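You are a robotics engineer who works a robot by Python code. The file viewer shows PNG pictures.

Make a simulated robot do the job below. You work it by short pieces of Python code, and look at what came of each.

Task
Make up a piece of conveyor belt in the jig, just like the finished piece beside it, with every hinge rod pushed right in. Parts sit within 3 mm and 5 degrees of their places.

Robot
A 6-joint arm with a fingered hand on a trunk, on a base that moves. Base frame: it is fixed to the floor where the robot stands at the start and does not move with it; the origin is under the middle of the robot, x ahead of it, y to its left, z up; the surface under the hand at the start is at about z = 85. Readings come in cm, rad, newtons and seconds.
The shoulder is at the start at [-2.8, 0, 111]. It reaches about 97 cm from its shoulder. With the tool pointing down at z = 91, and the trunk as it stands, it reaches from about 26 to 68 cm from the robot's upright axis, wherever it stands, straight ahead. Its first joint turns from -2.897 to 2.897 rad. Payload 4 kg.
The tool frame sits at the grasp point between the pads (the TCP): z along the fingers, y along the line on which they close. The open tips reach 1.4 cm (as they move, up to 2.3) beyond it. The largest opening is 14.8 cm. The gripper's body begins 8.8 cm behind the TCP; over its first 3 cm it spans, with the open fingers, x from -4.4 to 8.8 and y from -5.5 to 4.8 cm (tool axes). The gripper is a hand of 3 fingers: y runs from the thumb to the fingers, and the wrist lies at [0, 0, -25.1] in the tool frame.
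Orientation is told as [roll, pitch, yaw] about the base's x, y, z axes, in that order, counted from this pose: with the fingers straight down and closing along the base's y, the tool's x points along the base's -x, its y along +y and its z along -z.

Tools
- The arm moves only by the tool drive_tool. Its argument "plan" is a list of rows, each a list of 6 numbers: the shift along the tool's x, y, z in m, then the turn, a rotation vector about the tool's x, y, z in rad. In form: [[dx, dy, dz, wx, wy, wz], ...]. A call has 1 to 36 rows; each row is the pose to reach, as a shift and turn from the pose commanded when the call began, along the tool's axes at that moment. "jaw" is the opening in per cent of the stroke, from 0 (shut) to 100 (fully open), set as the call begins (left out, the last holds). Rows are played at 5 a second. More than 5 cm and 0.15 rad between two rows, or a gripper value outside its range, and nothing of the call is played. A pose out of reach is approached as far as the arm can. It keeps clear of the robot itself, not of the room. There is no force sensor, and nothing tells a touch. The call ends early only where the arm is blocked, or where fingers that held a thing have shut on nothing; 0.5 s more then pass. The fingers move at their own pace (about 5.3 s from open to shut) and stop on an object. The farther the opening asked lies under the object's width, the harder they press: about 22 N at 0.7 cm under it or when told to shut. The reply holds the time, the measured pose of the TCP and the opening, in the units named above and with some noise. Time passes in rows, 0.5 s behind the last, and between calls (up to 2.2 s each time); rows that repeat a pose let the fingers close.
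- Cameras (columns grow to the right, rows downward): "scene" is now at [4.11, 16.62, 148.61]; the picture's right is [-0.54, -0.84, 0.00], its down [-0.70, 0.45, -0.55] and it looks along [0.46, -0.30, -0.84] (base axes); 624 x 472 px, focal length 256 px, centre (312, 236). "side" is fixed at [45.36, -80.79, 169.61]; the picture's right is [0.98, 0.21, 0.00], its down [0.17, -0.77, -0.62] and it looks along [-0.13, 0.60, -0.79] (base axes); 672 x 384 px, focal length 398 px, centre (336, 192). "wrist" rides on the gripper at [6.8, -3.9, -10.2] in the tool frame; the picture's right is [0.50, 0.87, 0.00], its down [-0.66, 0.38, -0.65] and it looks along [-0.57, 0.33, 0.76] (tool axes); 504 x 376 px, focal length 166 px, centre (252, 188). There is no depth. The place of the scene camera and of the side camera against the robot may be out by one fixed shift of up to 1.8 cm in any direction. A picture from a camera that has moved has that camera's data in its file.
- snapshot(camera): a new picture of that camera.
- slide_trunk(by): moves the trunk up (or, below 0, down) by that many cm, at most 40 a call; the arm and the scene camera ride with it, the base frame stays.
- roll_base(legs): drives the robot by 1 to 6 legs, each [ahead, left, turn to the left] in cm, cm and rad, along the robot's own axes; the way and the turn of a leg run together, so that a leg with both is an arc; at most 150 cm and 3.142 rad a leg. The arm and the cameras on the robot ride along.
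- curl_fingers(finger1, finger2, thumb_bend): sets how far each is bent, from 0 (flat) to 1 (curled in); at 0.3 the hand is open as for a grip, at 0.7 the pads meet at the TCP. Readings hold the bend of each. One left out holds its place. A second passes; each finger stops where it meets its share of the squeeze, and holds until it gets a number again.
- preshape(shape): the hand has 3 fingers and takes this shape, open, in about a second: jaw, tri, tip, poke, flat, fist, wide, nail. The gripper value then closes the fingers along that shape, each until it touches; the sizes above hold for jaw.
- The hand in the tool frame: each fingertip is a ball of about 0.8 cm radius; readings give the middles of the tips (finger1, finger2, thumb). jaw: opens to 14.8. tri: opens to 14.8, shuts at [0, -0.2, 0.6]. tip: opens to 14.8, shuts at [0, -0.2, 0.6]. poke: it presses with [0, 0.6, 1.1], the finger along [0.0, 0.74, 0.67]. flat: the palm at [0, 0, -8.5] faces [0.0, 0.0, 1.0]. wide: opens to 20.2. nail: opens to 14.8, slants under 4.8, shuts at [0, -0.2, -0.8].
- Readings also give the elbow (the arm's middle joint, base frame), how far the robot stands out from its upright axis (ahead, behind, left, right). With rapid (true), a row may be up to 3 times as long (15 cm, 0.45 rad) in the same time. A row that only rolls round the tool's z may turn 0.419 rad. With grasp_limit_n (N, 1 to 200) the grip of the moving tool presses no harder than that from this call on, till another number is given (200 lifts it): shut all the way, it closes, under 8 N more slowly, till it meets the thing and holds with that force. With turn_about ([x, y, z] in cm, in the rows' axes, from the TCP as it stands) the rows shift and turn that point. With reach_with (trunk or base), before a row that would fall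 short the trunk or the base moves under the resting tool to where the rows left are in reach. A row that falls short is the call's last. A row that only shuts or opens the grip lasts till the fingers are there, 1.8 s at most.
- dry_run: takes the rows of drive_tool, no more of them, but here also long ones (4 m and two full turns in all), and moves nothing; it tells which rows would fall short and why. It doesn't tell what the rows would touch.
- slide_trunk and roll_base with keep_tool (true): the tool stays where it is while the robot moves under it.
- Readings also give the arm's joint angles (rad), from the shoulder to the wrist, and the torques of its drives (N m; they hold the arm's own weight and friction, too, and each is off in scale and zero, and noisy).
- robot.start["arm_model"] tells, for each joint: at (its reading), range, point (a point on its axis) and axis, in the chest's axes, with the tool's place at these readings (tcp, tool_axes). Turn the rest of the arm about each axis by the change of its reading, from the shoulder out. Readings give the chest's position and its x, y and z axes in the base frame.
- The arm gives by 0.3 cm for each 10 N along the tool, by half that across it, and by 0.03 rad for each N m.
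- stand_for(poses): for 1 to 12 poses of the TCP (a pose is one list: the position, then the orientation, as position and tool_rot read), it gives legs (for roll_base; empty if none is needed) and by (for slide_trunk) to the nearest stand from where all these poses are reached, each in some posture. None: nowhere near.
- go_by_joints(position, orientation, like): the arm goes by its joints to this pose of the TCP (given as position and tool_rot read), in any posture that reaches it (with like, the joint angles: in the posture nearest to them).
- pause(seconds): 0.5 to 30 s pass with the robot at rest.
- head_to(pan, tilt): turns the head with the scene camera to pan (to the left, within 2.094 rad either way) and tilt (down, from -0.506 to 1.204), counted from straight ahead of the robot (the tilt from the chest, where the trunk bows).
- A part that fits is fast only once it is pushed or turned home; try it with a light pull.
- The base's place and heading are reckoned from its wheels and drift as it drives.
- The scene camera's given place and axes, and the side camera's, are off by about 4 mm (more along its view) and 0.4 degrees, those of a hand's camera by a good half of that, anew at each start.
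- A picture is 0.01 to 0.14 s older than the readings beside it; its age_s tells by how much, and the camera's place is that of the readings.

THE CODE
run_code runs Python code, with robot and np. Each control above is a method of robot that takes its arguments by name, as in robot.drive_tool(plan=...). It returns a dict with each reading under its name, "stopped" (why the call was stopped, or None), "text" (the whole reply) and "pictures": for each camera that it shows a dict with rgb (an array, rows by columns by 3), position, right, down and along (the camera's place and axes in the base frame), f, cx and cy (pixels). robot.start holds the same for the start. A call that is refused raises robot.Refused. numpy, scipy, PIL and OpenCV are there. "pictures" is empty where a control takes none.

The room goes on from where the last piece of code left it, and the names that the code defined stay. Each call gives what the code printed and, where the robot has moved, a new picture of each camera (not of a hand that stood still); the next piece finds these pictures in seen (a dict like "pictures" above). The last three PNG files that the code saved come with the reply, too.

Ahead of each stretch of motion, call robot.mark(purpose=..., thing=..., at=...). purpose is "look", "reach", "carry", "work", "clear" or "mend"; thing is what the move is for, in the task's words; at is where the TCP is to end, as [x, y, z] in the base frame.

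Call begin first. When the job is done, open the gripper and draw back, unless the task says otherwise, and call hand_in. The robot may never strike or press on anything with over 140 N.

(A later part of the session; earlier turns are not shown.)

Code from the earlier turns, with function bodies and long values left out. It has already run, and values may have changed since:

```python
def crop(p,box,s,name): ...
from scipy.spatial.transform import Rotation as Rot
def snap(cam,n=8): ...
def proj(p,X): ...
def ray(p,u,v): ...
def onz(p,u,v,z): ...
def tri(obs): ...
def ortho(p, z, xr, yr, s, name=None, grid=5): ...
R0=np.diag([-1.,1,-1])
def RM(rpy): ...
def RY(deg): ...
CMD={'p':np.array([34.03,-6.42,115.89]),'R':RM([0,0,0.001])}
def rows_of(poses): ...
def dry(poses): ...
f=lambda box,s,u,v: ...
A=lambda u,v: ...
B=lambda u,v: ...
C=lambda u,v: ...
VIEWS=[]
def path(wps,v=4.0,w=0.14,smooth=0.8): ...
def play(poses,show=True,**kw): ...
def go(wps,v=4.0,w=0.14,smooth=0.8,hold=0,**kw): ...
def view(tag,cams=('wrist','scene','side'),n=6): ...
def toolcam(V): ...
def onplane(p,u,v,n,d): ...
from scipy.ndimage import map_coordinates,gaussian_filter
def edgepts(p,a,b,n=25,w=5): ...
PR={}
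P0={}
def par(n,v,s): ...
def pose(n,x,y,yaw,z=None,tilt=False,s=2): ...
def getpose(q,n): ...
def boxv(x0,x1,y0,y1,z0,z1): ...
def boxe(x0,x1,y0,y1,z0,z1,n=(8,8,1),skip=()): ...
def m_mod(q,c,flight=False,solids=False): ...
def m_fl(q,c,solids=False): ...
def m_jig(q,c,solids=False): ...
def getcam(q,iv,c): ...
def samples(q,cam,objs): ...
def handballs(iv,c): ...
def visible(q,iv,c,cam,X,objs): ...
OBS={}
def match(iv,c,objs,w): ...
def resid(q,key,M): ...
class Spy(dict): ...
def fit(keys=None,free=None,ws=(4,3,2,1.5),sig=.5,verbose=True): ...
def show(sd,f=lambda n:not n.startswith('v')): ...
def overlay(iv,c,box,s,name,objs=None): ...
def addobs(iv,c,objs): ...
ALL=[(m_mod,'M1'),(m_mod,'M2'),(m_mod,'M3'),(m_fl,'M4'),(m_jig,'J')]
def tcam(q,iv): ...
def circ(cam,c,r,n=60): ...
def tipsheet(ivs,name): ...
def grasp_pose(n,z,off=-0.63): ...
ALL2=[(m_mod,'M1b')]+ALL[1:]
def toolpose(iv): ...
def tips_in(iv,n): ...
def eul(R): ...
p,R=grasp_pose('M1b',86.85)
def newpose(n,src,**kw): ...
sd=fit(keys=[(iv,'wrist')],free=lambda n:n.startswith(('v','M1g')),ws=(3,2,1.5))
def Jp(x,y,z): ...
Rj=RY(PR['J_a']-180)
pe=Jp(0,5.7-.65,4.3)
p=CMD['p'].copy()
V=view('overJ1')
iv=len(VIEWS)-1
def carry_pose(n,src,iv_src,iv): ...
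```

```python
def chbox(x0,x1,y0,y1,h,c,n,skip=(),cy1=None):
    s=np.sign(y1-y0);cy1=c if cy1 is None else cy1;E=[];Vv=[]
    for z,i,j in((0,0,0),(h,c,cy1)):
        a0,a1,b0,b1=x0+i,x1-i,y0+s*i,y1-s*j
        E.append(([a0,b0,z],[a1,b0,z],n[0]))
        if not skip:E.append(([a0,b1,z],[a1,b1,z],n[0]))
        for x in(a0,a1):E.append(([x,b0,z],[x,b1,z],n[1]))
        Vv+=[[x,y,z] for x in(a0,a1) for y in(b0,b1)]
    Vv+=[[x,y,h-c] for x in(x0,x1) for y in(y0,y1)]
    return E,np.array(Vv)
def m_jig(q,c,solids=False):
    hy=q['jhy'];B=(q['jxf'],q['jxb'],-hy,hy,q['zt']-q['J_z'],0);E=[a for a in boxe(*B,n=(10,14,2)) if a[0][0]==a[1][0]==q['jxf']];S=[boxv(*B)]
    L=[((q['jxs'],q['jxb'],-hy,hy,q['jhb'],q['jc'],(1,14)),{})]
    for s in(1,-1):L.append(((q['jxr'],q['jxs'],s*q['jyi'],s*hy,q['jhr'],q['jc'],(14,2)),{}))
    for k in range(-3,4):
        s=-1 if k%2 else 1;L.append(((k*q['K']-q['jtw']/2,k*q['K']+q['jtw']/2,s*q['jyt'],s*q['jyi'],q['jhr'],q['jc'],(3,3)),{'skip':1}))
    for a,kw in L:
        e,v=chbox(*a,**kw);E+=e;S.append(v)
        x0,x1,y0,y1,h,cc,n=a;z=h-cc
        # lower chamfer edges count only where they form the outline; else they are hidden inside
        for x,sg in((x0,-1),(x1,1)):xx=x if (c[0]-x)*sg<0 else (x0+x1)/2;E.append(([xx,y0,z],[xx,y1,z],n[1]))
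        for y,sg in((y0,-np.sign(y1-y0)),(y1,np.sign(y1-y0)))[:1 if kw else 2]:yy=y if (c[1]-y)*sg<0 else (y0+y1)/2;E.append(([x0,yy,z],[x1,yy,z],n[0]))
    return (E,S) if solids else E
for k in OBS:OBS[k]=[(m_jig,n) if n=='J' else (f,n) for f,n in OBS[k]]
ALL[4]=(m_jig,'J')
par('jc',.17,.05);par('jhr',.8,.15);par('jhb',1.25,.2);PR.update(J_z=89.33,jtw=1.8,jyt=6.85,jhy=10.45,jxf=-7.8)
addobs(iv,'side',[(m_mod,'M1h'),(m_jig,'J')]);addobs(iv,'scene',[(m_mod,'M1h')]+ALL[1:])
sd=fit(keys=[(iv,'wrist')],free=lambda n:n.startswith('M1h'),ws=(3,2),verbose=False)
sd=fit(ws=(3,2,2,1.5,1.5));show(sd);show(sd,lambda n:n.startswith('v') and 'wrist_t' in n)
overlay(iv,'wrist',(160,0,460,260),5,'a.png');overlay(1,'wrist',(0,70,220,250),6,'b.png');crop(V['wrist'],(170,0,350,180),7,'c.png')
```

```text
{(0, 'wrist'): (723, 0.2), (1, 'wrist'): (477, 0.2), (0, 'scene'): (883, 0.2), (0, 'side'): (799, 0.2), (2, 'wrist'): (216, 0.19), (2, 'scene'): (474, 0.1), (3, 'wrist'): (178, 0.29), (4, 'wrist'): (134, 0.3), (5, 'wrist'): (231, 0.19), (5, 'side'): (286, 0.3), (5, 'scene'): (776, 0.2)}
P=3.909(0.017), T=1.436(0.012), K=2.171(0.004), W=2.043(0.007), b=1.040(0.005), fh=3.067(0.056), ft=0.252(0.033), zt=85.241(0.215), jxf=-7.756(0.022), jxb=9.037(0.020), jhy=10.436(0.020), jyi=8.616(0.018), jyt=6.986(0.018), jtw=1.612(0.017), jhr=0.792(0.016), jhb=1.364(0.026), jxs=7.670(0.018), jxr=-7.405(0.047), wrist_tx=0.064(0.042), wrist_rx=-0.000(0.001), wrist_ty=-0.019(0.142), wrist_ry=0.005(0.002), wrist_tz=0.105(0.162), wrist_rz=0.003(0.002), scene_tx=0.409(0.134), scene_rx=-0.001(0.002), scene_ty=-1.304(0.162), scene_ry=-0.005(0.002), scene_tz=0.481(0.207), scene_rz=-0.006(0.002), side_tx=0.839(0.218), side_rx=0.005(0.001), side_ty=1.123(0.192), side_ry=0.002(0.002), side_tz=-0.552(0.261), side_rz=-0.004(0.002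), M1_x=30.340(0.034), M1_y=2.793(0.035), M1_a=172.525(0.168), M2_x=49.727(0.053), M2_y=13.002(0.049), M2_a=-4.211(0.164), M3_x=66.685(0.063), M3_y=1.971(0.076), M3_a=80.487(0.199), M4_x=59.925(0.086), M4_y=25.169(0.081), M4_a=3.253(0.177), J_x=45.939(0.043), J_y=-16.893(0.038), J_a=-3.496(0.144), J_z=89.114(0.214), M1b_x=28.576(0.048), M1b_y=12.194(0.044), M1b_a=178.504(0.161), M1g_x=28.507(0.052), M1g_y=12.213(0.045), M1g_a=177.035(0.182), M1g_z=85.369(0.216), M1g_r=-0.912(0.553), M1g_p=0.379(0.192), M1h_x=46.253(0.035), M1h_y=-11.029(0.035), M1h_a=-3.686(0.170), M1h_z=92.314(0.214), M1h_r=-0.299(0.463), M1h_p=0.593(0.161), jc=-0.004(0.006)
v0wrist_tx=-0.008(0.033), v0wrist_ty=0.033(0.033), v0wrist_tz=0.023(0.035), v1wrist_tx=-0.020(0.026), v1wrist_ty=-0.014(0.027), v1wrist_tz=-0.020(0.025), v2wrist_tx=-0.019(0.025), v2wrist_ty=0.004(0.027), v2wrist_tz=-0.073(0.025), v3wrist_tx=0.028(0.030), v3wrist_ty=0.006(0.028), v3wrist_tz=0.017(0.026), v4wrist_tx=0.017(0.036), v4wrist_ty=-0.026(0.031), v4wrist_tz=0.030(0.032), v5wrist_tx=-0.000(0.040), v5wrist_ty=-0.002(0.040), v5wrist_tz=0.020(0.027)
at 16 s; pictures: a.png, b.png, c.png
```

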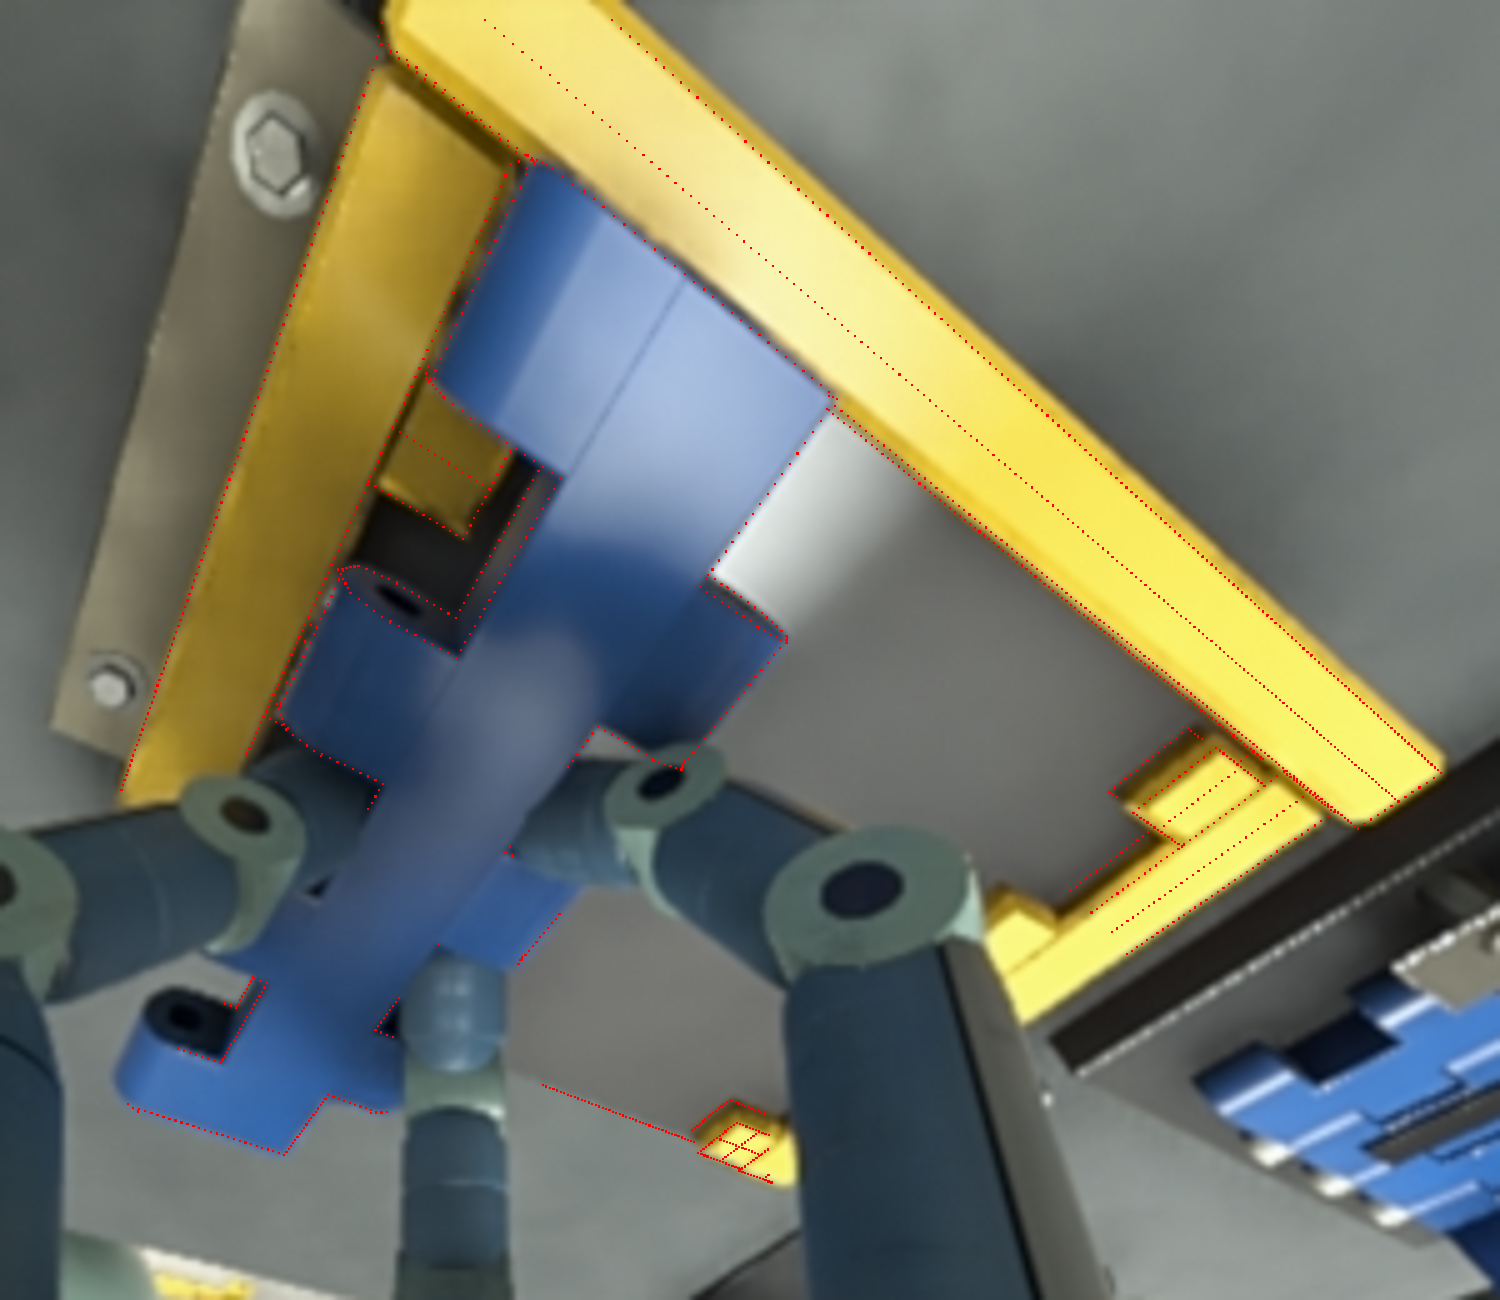

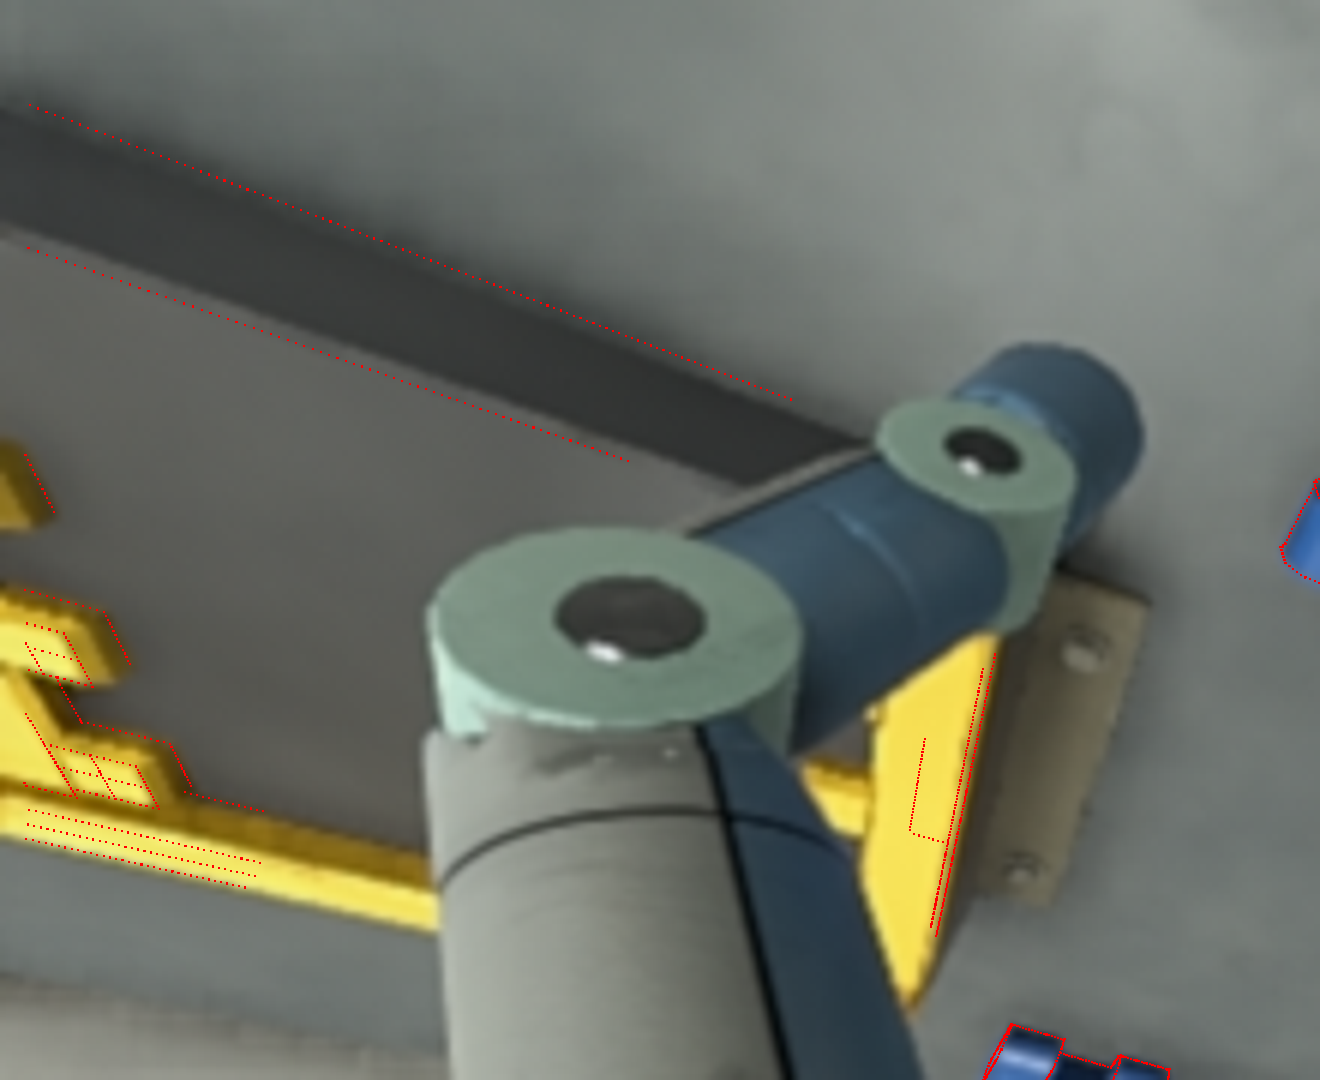

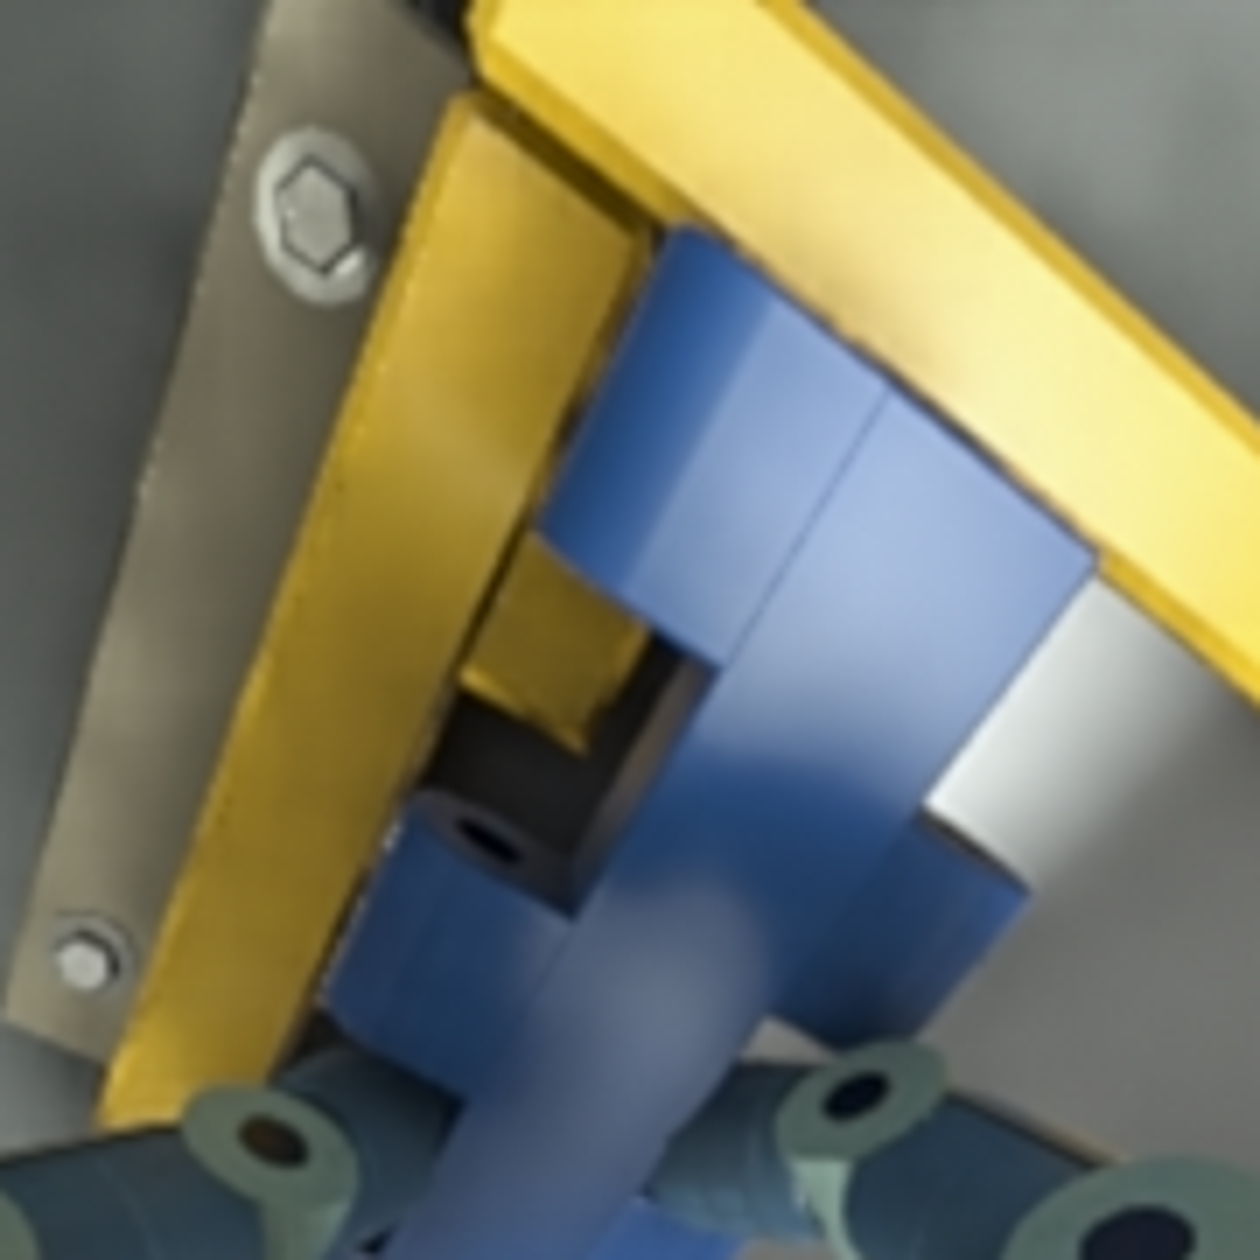

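```python
def m_jig(q,c,solids=False):
    hy=q['jhy'];zb=q['zt']-q['J_z'];B=(q['jxf'],q['jxb'],-hy,hy,zb,0);S=[boxv(*B)];k=q['jbc']
    E=[([q['jxf'],-hy,z],[q['jxf'],hy,z],14) for z in(-k,zb+k)]
    L=[((q['jxs'],q['jxb'],-hy,hy,q['jhb'],q['jc'],(1,14)),{})]
    for s in(1,-1):L.append(((q['jxr'],q['jxs'],s*q['jyi'],s*hy,q['jhr'],q['jc2'],(14,2)),{}))
    for k in range(-3,4):
        s=-1 if k%2 else 1;L.append(((k*q['K']-q['jtw']/2,k*q['K']+q['jtw']/2,s*q['jyt'],s*q['jyi'],q['jhr'],q['jc2'],(3,3)),{'skip':1}))
    for a,kw in L:
        e,v=chbox(*a,**kw);E+=e;S.append(v)
        x0,x1,y0,y1,h,cc,n=a
        for x,sg in((x0,-1),(x1,1)):E.append(([x,y0,h-cc],[x,y1,h-cc],n[1]) if (c[0]-x)*sg<0 else ([0,0,-2],[0,1,-2],n[1]))
        for y,sg in((y0,-np.sign(y1-y0)),(y1,np.sign(y1-y0)))[:1 if kw else 2]:E.append(([x0,y,h-cc],[x1,y,h-cc],n[0]) if (c[1]-y)*sg<0 else ([0,0,-2],[0,1,-2],n[0]))
    return (E,S) if solids else E
for k in OBS:OBS[k]=[(m_jig,n) if n=='J' else (f,n) for f,n in OBS[k]]
ALL[4]=(m_jig,'J')
YCC=np.array([[.299,.587,.114],[-.169,-.331,.5],[.5,-.419,-.081]])*np.array([[1.7],[1.0],[1.0]])
def match(iv,c,objs,w):
    cam=getcam(PR,iv,c);X,Tn=samples(PR,cam,objs);ok=visible(PR,iv,c,cam,X,objs)
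    uv=proj(cam,X);t=proj(cam,X+Tn*.01)-uv;t/=np.linalg.norm(t,axis=1,keepdims=True)+1e-12;nn=np.stack([-t[:,1],t[:,0]],1)
    idx=np.where(ok)[0];s=np.arange(-w-.3,w+.31,.1);g=gaussian_filter(cam['rgb'].astype(float)@YCC.T,(.4,.4,0))
    if not len(idx):return np.zeros((0,6))
    Pt=uv[idx,None,:]+s[None,:,None]*nn[idx,None,:]-.5
    pr=np.stack([map_coordinates(g[...,k],[Pt[...,1],Pt[...,0]],order=3,mode='nearest') for k in range(3)],-1)
    G=np.linalg.norm(np.gradient(pr,axis=1),axis=2)*10;out=[]
    for j,i in enumerate(idx):
        m=np.where((G[j,1:-1]>G[j,:-2])&(G[j,1:-1]>=G[j,2:])&(G[j,1:-1]>8))[0]+1
        if not len(m):continue
        k=m[np.argmax(G[j,m]**.5*np.exp(-.5*(s[m]/(w*.7))**2))]
        d=uv[idx]-uv[i];dn=abs(d@nn[i]);crowd=((dn>.5)&(dn<2.2)&(abs(d@t[i])<5)&(abs(t[idx]@t[i])>.95)).any()
        out.append((i,*(uv[i]+s[k]*nn[i]),*nn[i],(.3 if crowd else 1)*(1 if c=='wrist' else .6)))
    return np.array(out).reshape(-1,6)
par('jc',.2,.004);par('jc2',.16,.004);par('jbc',.2,.01);PR.update(J_z=89.2,jtw=1.8,jyt=6.9,jhy=10.5,jxf=-7.8,jyi=8.5,jxs=7.6,jxb=9.1)
sd=fit(ws=(2.5,2,1.5,1.5));show(sd)
overlay(iv,'wrist',(160,0,460,260),5,'a.png')
def rel(n,m='J'):
    t,R=getpose(PR,n);tj,Rj_=getpose(PR,m);return (Rj_.T@(t-tj)).round(3),Rot.from_matrix(Rj_.T@R).as_euler('xyz',degrees=True).round(2)
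print(rel('M1h'))
cs,cd,cw0,cw5=getcam(PR,0,'scene'),getcam(PR,0,'side'),getcam(PR,0,'wrist'),getcam(PR,5,'wrist')
for a,b_,c in [((513,447),(272,318),(1240,690)),((584,414),(240,444),(1280,708)),((653,383),(206,574),(1314,729))]:
    print(tri([(cs,330+a[0]/8,120+a[1]/8),(cd,330+b_[0]/8,240+b_[1]/8),(cw5,c[0]/3,c[1]/3)]))
```

```text
{(0, 'wrist'): (710, 0.2), (1, 'wrist'): (480, 0.2), (0, 'scene'): (819, 0.2), (0, 'side'): (774, 0.21), (2, 'wrist'): (218, 0.2), (2, 'scene'): (476, 0.11), (3, 'wrist'): (182, 0.21), (4, 'wrist'): (135, 0.21), (5, 'wrist'): (209, 0.22), (5, 'side'): (261, 0.3), (5, 'scene'): (708, 0.2)}
P=3.923(0.019), T=1.438(0.013), K=2.175(0.004), W=2.043(0.008), b=1.042(0.005), fh=3.082(0.078), ft=0.236(0.053), zt=85.190(0.215), jxf=-7.868(0.028), jxb=9.020(0.028), jhy=10.490(0.023), jyi=8.522(0.021), jyt=6.909(0.020), jtw=1.777(0.029), jhr=0.744(0.017), jhb=1.441(0.027), jxs=7.636(0.026), jxr=-7.569(0.057), wrist_tx=0.057(0.044), wrist_rx=-0.000(0.001), wrist_ty=-0.039(0.142), wrist_ry=0.005(0.002), wrist_tz=0.085(0.163), wrist_rz=0.002(0.002), scene_tx=0.537(0.168), scene_rx=0.001(0.002), scene_ty=-1.129(0.201), scene_ry=-0.007(0.002), scene_tz=0.493(0.215), scene_rz=-0.006(0.002), side_tx=0.843(0.292), side_rx=0.004(0.002), side_ty=1.091(0.256), side_ry=0.001(0.003), side_tz=-0.984(0.305), side_rz=-0.004(0.002), M1_x=30.341(0.036), M1_y=2.773(0.037), M1_a=172.593(0.177), M2_x=49.760(0.057), M2_y=13.002(0.050), M2_a=-4.224(0.182), M3_x=66.780(0.069), M3_y=1.991(0.079), M3_a=80.554(0.247), M4_x=59.967(0.090), M4_y=25.218(0.084), M4_a=3.427(0.215), J_x=46.001(0.045), J_y=-16.927(0.039), J_a=-3.338(0.152), J_z=89.169(0.214), M1b_x=28.580(0.049), M1b_y=12.187(0.045), M1b_a=178.591(0.166), M1g_x=28.499(0.053), M1g_y=12.224(0.046), M1g_a=177.202(0.187),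 M1g_z=85.306(0.216), M1g_r=-1.216(0.564), M1g_p=0.294(0.192), M1h_x=46.261(0.037), M1h_y=-11.030(0.036), M1h_a=-3.697(0.185), M1h_z=92.253(0.215), M1h_r=-0.133(0.512), M1h_p=0.744(0.190), jc=0.198(0.004), jc2=0.159(0.004), jbc=0.207(0.009)
(array([-0.084,  5.902,  3.085]), array([-0.13,  0.74, -0.36]))
(array([ 44.42438221, -41.97508939,  87.94186391]), [array([ 0.2, -0.1]), array([ 0.1, -0.1]), array([-0.4, -0.3])])
(array([ 44.2812817 , -45.84368504,  87.93877272]), [array([ 0.1, -0.1]), array([0.3, 0. ]), array([-0.6, -0. ])])
(array([ 44.01878828, -49.61824656,  88.05458751]), [array([ 0.3, -0.1]), array([ 0.2, -0.2]), array([-0.4, -0.4])])
at 16 s; pictures: a.png
```

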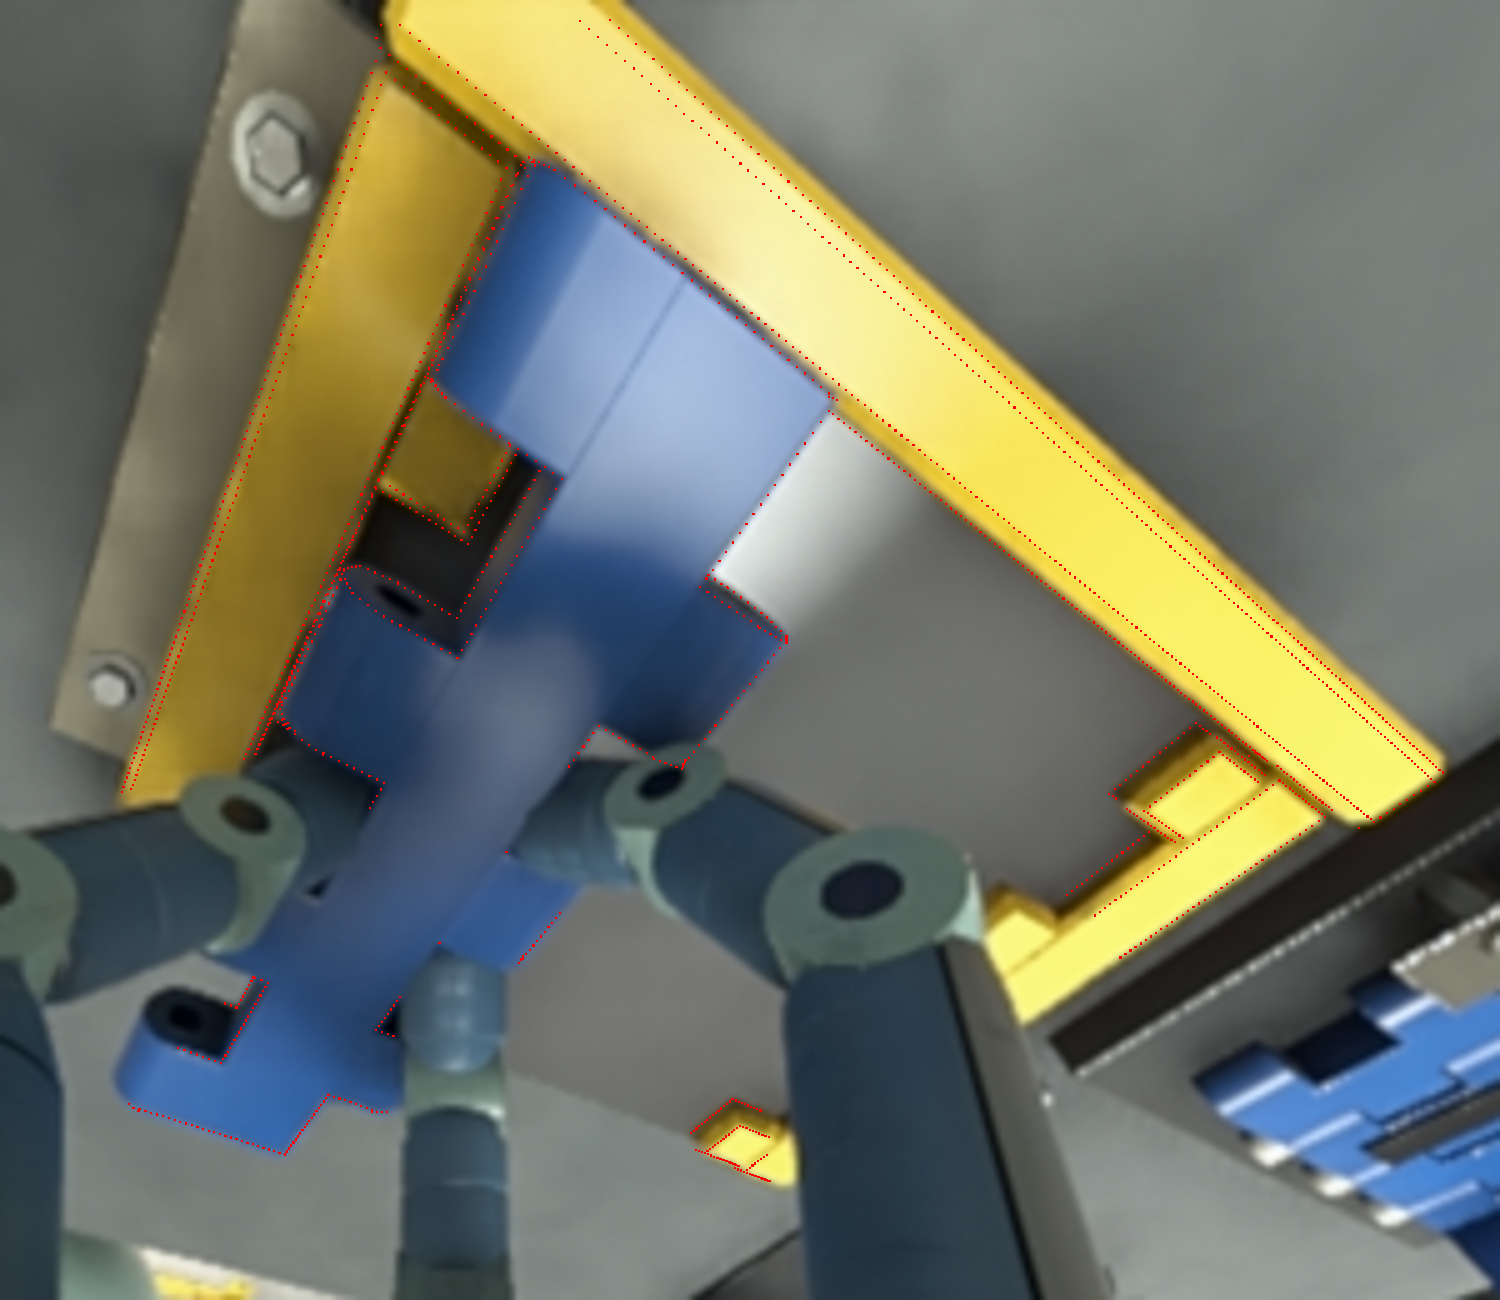

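```python
PITCH=3.83
def cmd_for(n,iv,t,Rm):
    """commanded tool pose that takes the held thing n (as fitted in view iv) to the world pose t,Rm"""
    t0,Rm0=getpose(PR,n);pc,Rc=VIEWS[iv]['cmd'];D=Rm@Rm0.T
    return t+D@(pc-t0),D@Rc
def slot_pose(x,y,th,dz=0,pitch=0,yaw=0):
    tj,Rj_=getpose(PR,'J');r=.74;Rl=Rot.from_euler('xyz',[th,pitch,yaw],degrees=True).as_matrix()
    ax=np.array([x,y-PITCH/2-r*np.radians(th),r+dz]);return tj+Rj_@(ax-Rl@[0,-PITCH/2,r]),Rj_@Rl
a=cmd_for('M1h',iv,*slot_pose(-.06,5.74,11,1.5,pitch=.4));b_=cmd_for('M1h',iv,*slot_pose(-.06,5.74,11,.06,pitch=.4))
print(a[0],b_[0],eul(b_[1]))
robot.mark(purpose='carry',thing='first plain belt module',at=list(b_[0]))
r=go([(*a,1.0),(*b_,.6)],w=.08,smooth=.6)
V=view('setM1');i0=iv;iv=len(VIEWS)-1
carry_pose('M1s','M1h',i0,iv);addobs(iv,'wrist',[(m_mod,'M1s'),ALL[4]]);addobs(iv,'side',[(m_mod,'M1s'),ALL[4]]);addobs(iv,'scene',[(m_mod,'M1s')]+ALL[1:])
def vkeys(iv):return [k for k in OBS if k[0]==iv]
sd=fit(keys=vkeys(iv),free=lambda n:n.startswith(('v','M1s')),ws=(3,2,1.5));print(rel('M1s'),tips_in(iv,'J'))
overlay(iv,'wrist',(160,0,460,260),5,'a.png');crop(V['side'],(335,125,445,235),9,'b.png')
```

```text
[ 46.1870719  -12.33939466  92.41844592] [ 46.1870719  -12.33939466  90.97844592] [-11.13   0.3  176.38]
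n 7 cmd [ 46.19 -12.34  90.98] | {'time': 17.9, 'position': [46.07, -12.27, 90.92], 'tool_rot': [-0.197, 0.005, 3.077], 'opening': 2.65, 'bend': [0.64, 0.65, 0.62], 'fingertips': [[1.6, 0.88, 0.63], [-1.52, 0.96, 0.45], [-0.07, -2.31, 0.65]], 'joint angles': [0.347, 0.506, 0.0, 1.766, 0.335, 0.81, 1.047], 'joint torques': [1.24, -17.81, -0.19, -6.21, 0.3, 0.12, 0.0], 'chest position': [-5.7, 0.06, 111.47]}
{(6, 'wrist'): (188, 0.3), (6, 'side'): (257, 0.4), (6, 'scene'): (706, 0.19)}
(array([-0.125,  5.741,  0.506]), array([10.9 ,  0.44, -0.23])) [[ 1.39  3.99  1.01]
 [-1.73  3.9   1.16]
 [-0.26  7.14  1.61]]
at 18 s; pictures: scene, wrist, side, a.png, b.png
```

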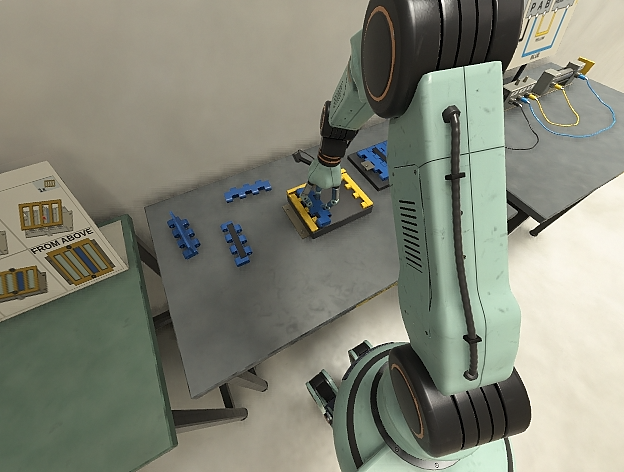

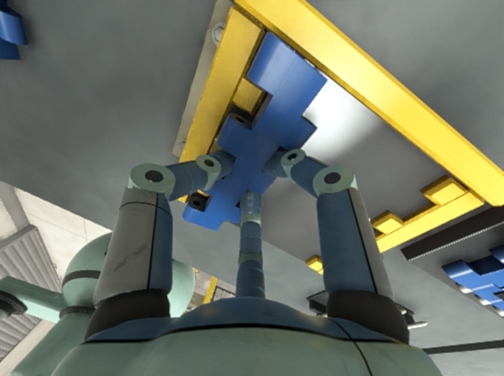

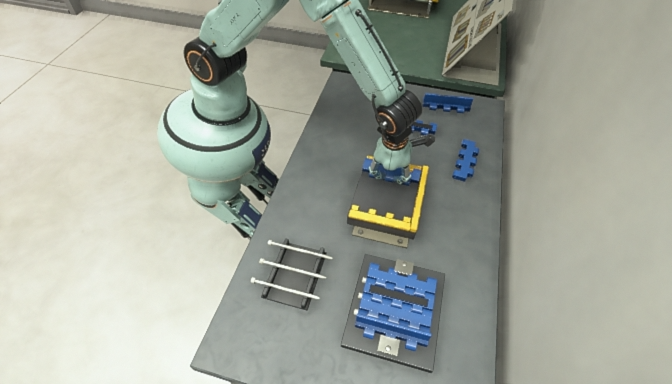

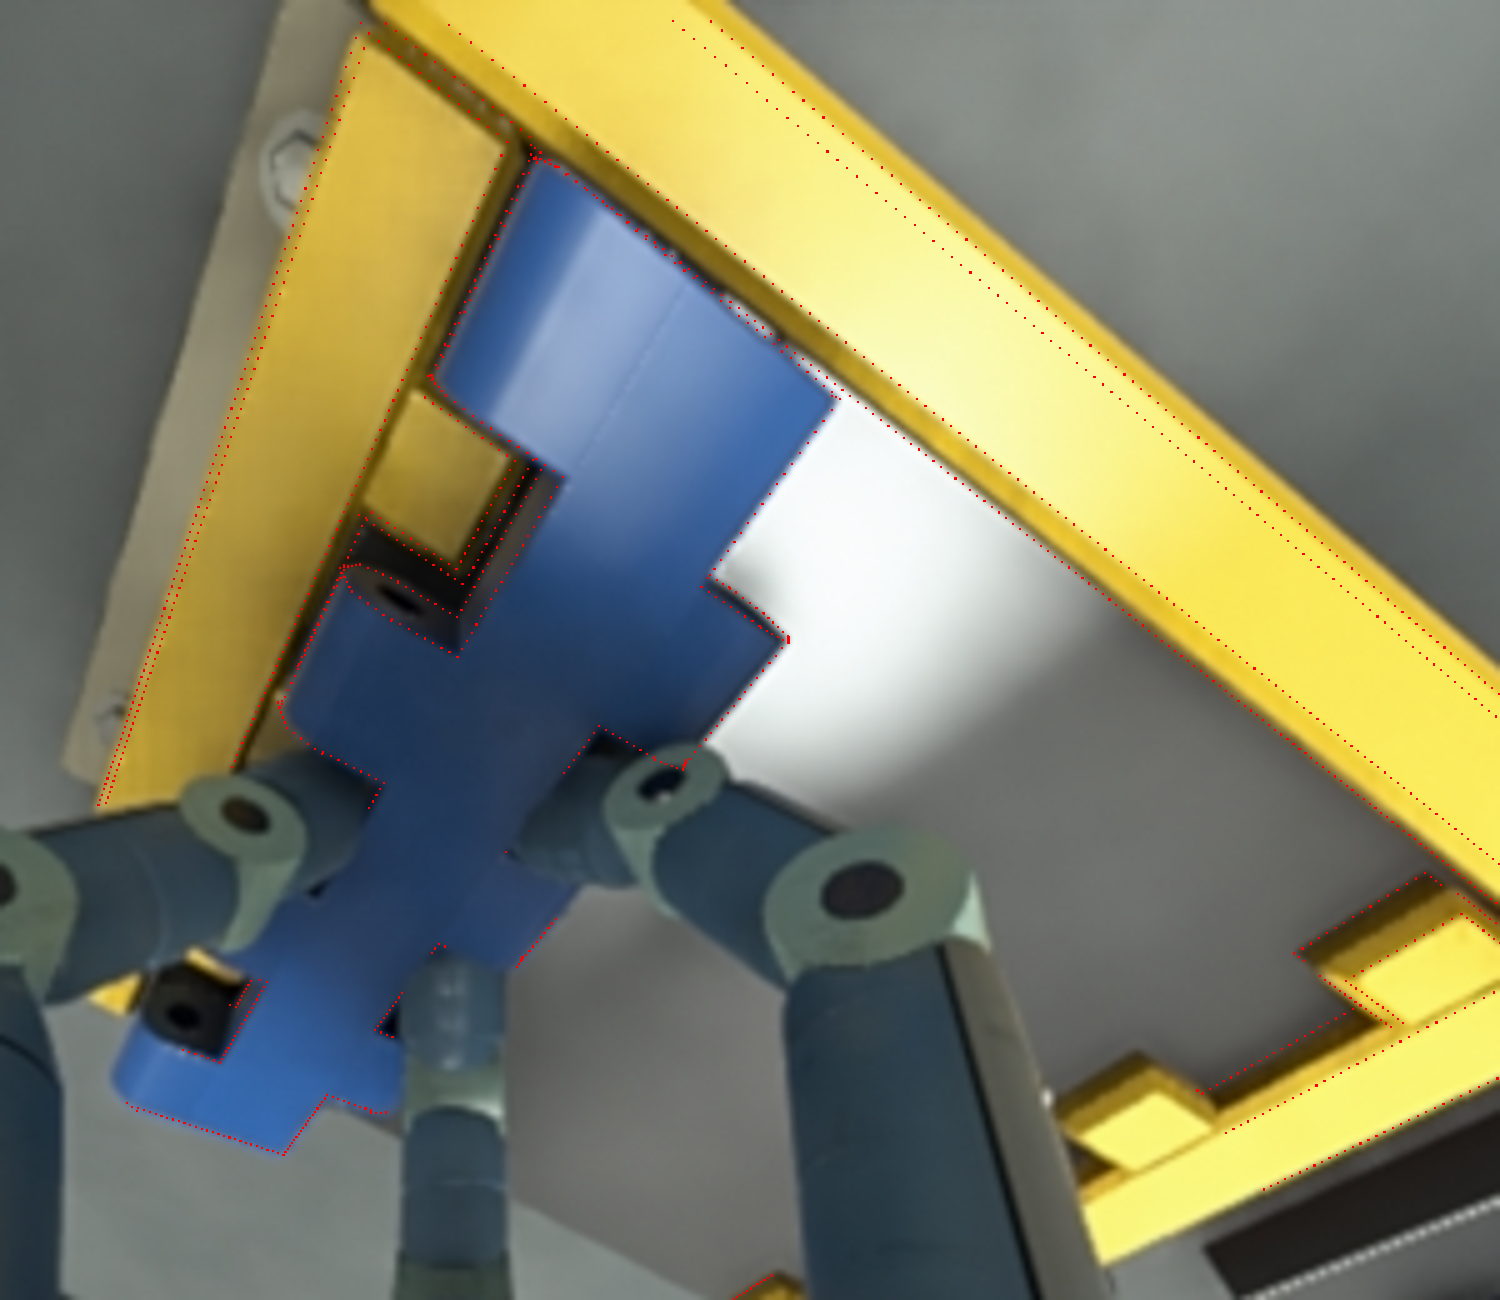

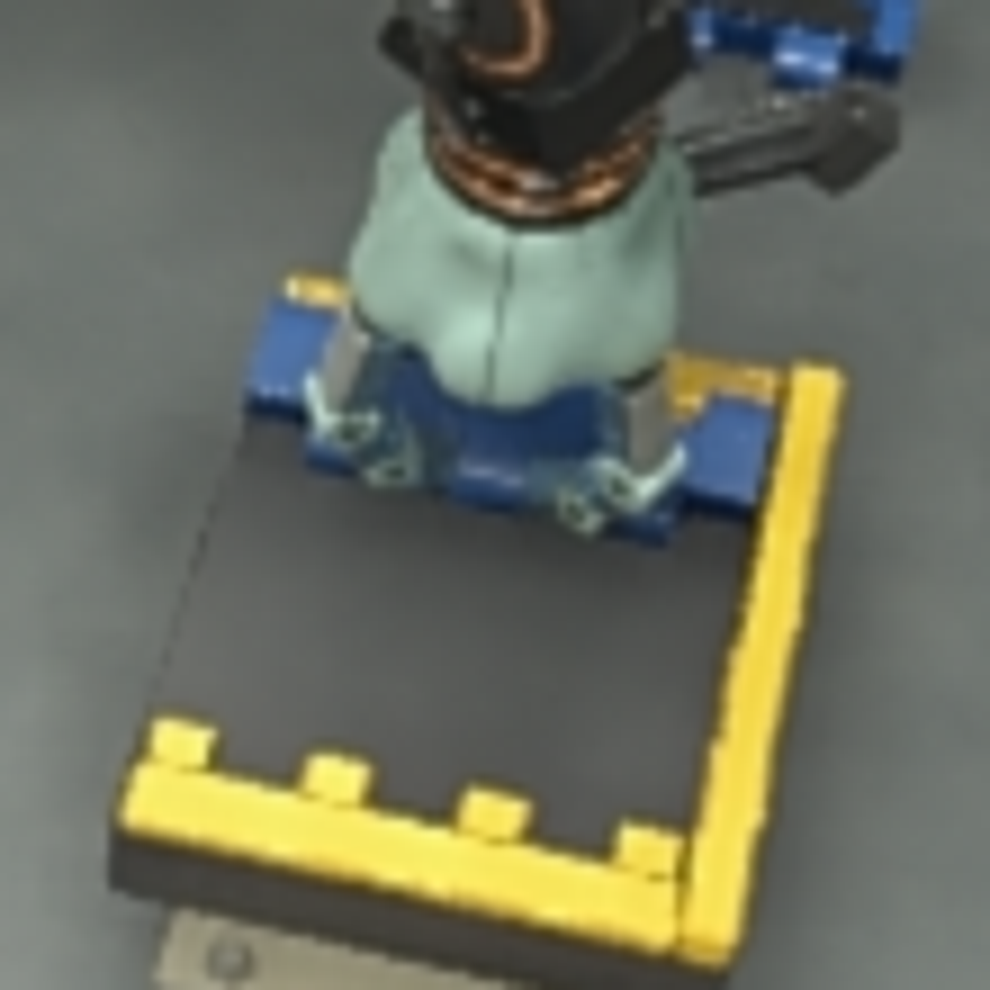

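```python
robot.mark(purpose='clear',thing='first plain belt module',at=list(CMD['p']))
p=CMD['p']+[.06,0,-.06]
r=play([(p,CMD['R'])]*2,jaw=22)
V=view('relM1');i0=iv;iv=len(VIEWS)-1
t=Jp(-.06,5.74,0);pose('in1',t[0],t[1],PR['J_a'])
addobs(iv,'wrist',[(m_mod,'in1'),ALL[4]]);addobs(iv,'side',[(m_mod,'in1'),ALL[4]]);addobs(iv,'scene',[(m_mod,'in1')]+ALL[1:])
sd=fit(keys=vkeys(iv),free=lambda n:n.startswith(('v','in1')),ws=(3,2,1.5));print(rel('in1'),tips_in(iv,'J'))
overlay(iv,'wrist',(160,0,460,260),4,'a.png')
```

```text
n 2 cmd [ 46.25 -12.34  90.92] | {'time': 18.8, 'position': [46.14, -12.28, 90.92], 'tool_rot': [-0.197, 0.005, 3.077], 'opening': 3.14, 'bend': [0.63, 0.63, 0.6], 'fingertips': [[1.92, 1.16, 0.56], [-1.86, 1.17, 0.64], [0.05, -2.63, 0.61]], 'joint angles': [0.349, 0.508, 0.0, 1.763, 0.335, 0.812, 1.047], 'joint torques': [1.25, -17.92, -0.18, -5.89, 0.24, 0.2, 0.02], 'chest position': [-5.7, 0.06, 111.47]}
{(7, 'wrist'): (207, 0.3), (7, 'side'): (262, 0.32), (7, 'scene'): (713, 0.2)}
(array([-0.044,  5.583,  0.   ]), array([0.  , 0.  , 0.02])) [[ 1.81  3.64  0.98]
 [-1.97  3.67  0.88]
 [-0.04  7.38  1.66]]
at 19 s; pictures: scene, wrist, side, a.png
```

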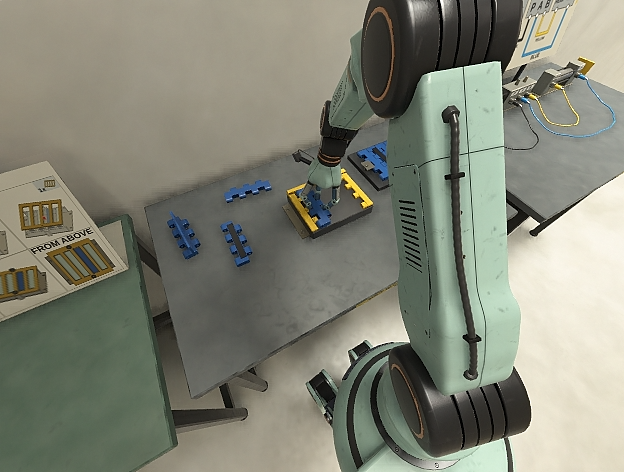

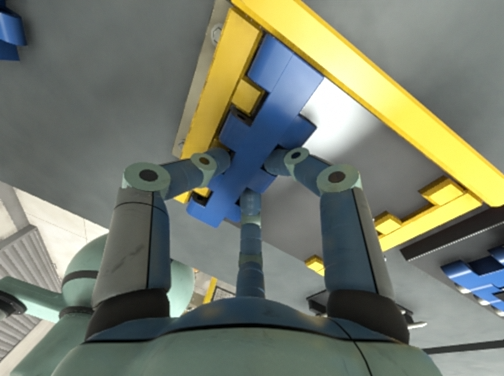

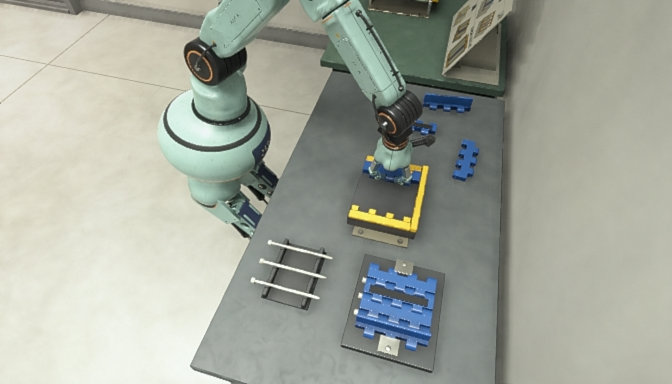

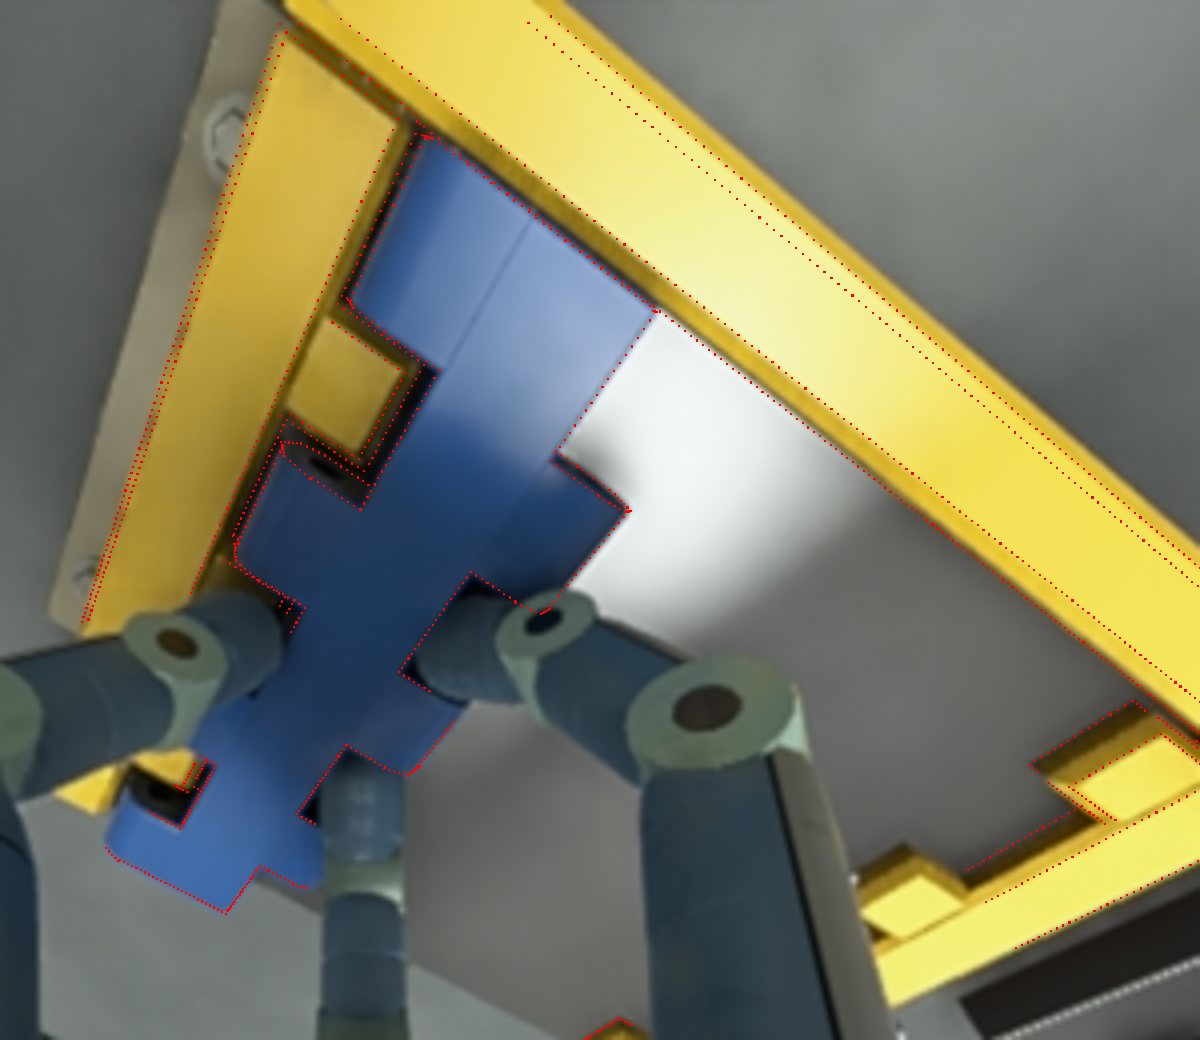

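```python
Rjig=getpose(PR,'J')[1]
p=CMD['p']+Rjig@[0,.33,0];Rt=CMD['R']
robot.mark(purpose='work',thing='first plain belt module',at=list(p))
r=play([((p+CMD['p'])/2,Rt),(p,Rt)])
V=view('nudgeM1');iv=len(VIEWS)-1;newpose('in1b','in1');PR['in1b_y']+=.15
addobs(iv,'wrist',[(m_mod,'in1b'),ALL[4]])
sd=fit(keys=vkeys(iv),free=lambda n:n.startswith(('v','in1b')),ws=(3,2,1.5));print(rel('in1b'),tips_in(iv,'J'))
overlay(iv,'wrist',(160,0,460,260),4,'a.png')
if abs(rel('in1b')[0][1]-5.77)<.1:
    robot.mark(purpose='reach',thing='rubber-top belt module',at=list(grasp_pose('M2',87.1)[0]))
    pg,Rg=grasp_pose('M2',88.9)
    r=go([(p+Rjig@[0,-.45,2.2],Rt,1.0),(p+[.3,2,5],Rt),(pg+[-.5,-4,5.5],Rg),(pg+[0,0,2],Rg,2),(pg,Rg,1.2)],v=3,jaw=24)
    V=view('nearM2');iv=len(VIEWS)-1;addobs(iv,'wrist',[(m_mod,'in1b')]+ALL[1:])
    overlay(iv,'wrist',(0,0,504,330),2.5,'b.png')
```

```text
n 2 cmd [ 46.27 -12.01  90.92] | {'time': 19.7, 'position': [46.27, -12.1, 90.9], 'tool_rot': [-0.197, 0.005, 3.077], 'opening': 2.95, 'bend': [0.62, 0.63, 0.61], 'fingertips': [[1.92, 1.16, 0.56], [-1.68, 1.13, 0.61], [0.02, -2.53, 0.62]], 'joint angles': [0.342, 0.506, 0.0, 1.768, 0.335, 0.808, 1.052], 'joint torques': [1.14, -17.32, -0.23, -5.51, 0.21, 0.39, 0.0], 'chest position': [-5.7, 0.06, 111.47]}
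{(8, 'wrist'): (185, 0.38)}
(array([-0.106,  5.822,  0.   ]), array([ 0.  ,  0.  , -0.06])) [[ 1.62  3.96  0.93]
 [-1.98  4.02  0.87]
 [-0.27  7.6   1.58]]
n 17 cmd [49.71 12.37 88.9 ] | {'time': 23.4, 'position': [49.77, 12.52, 88.81], 'tool_rot': [0.0, -0.001, 3.068], 'opening': 3.48, 'bend': [0.6, 0.61, 0.61], 'fingertips': [[2.18, 1.3, 0.6], [-2.11, 1.2, 0.57], [0.0, -2.59, 0.6]], 'joint angles': [-0.237, 0.583, 0.0, 1.667, -0.049, 0.752, 1.915], 'joint torques': [0.05, -19.4, -0.11, -6.28, 0.1, -0.06, -0.03], 'chest position': [-5.71, 0.06, 111.47]}
at 23 s; pictures: scene, wrist, side, a.png, b.png
```

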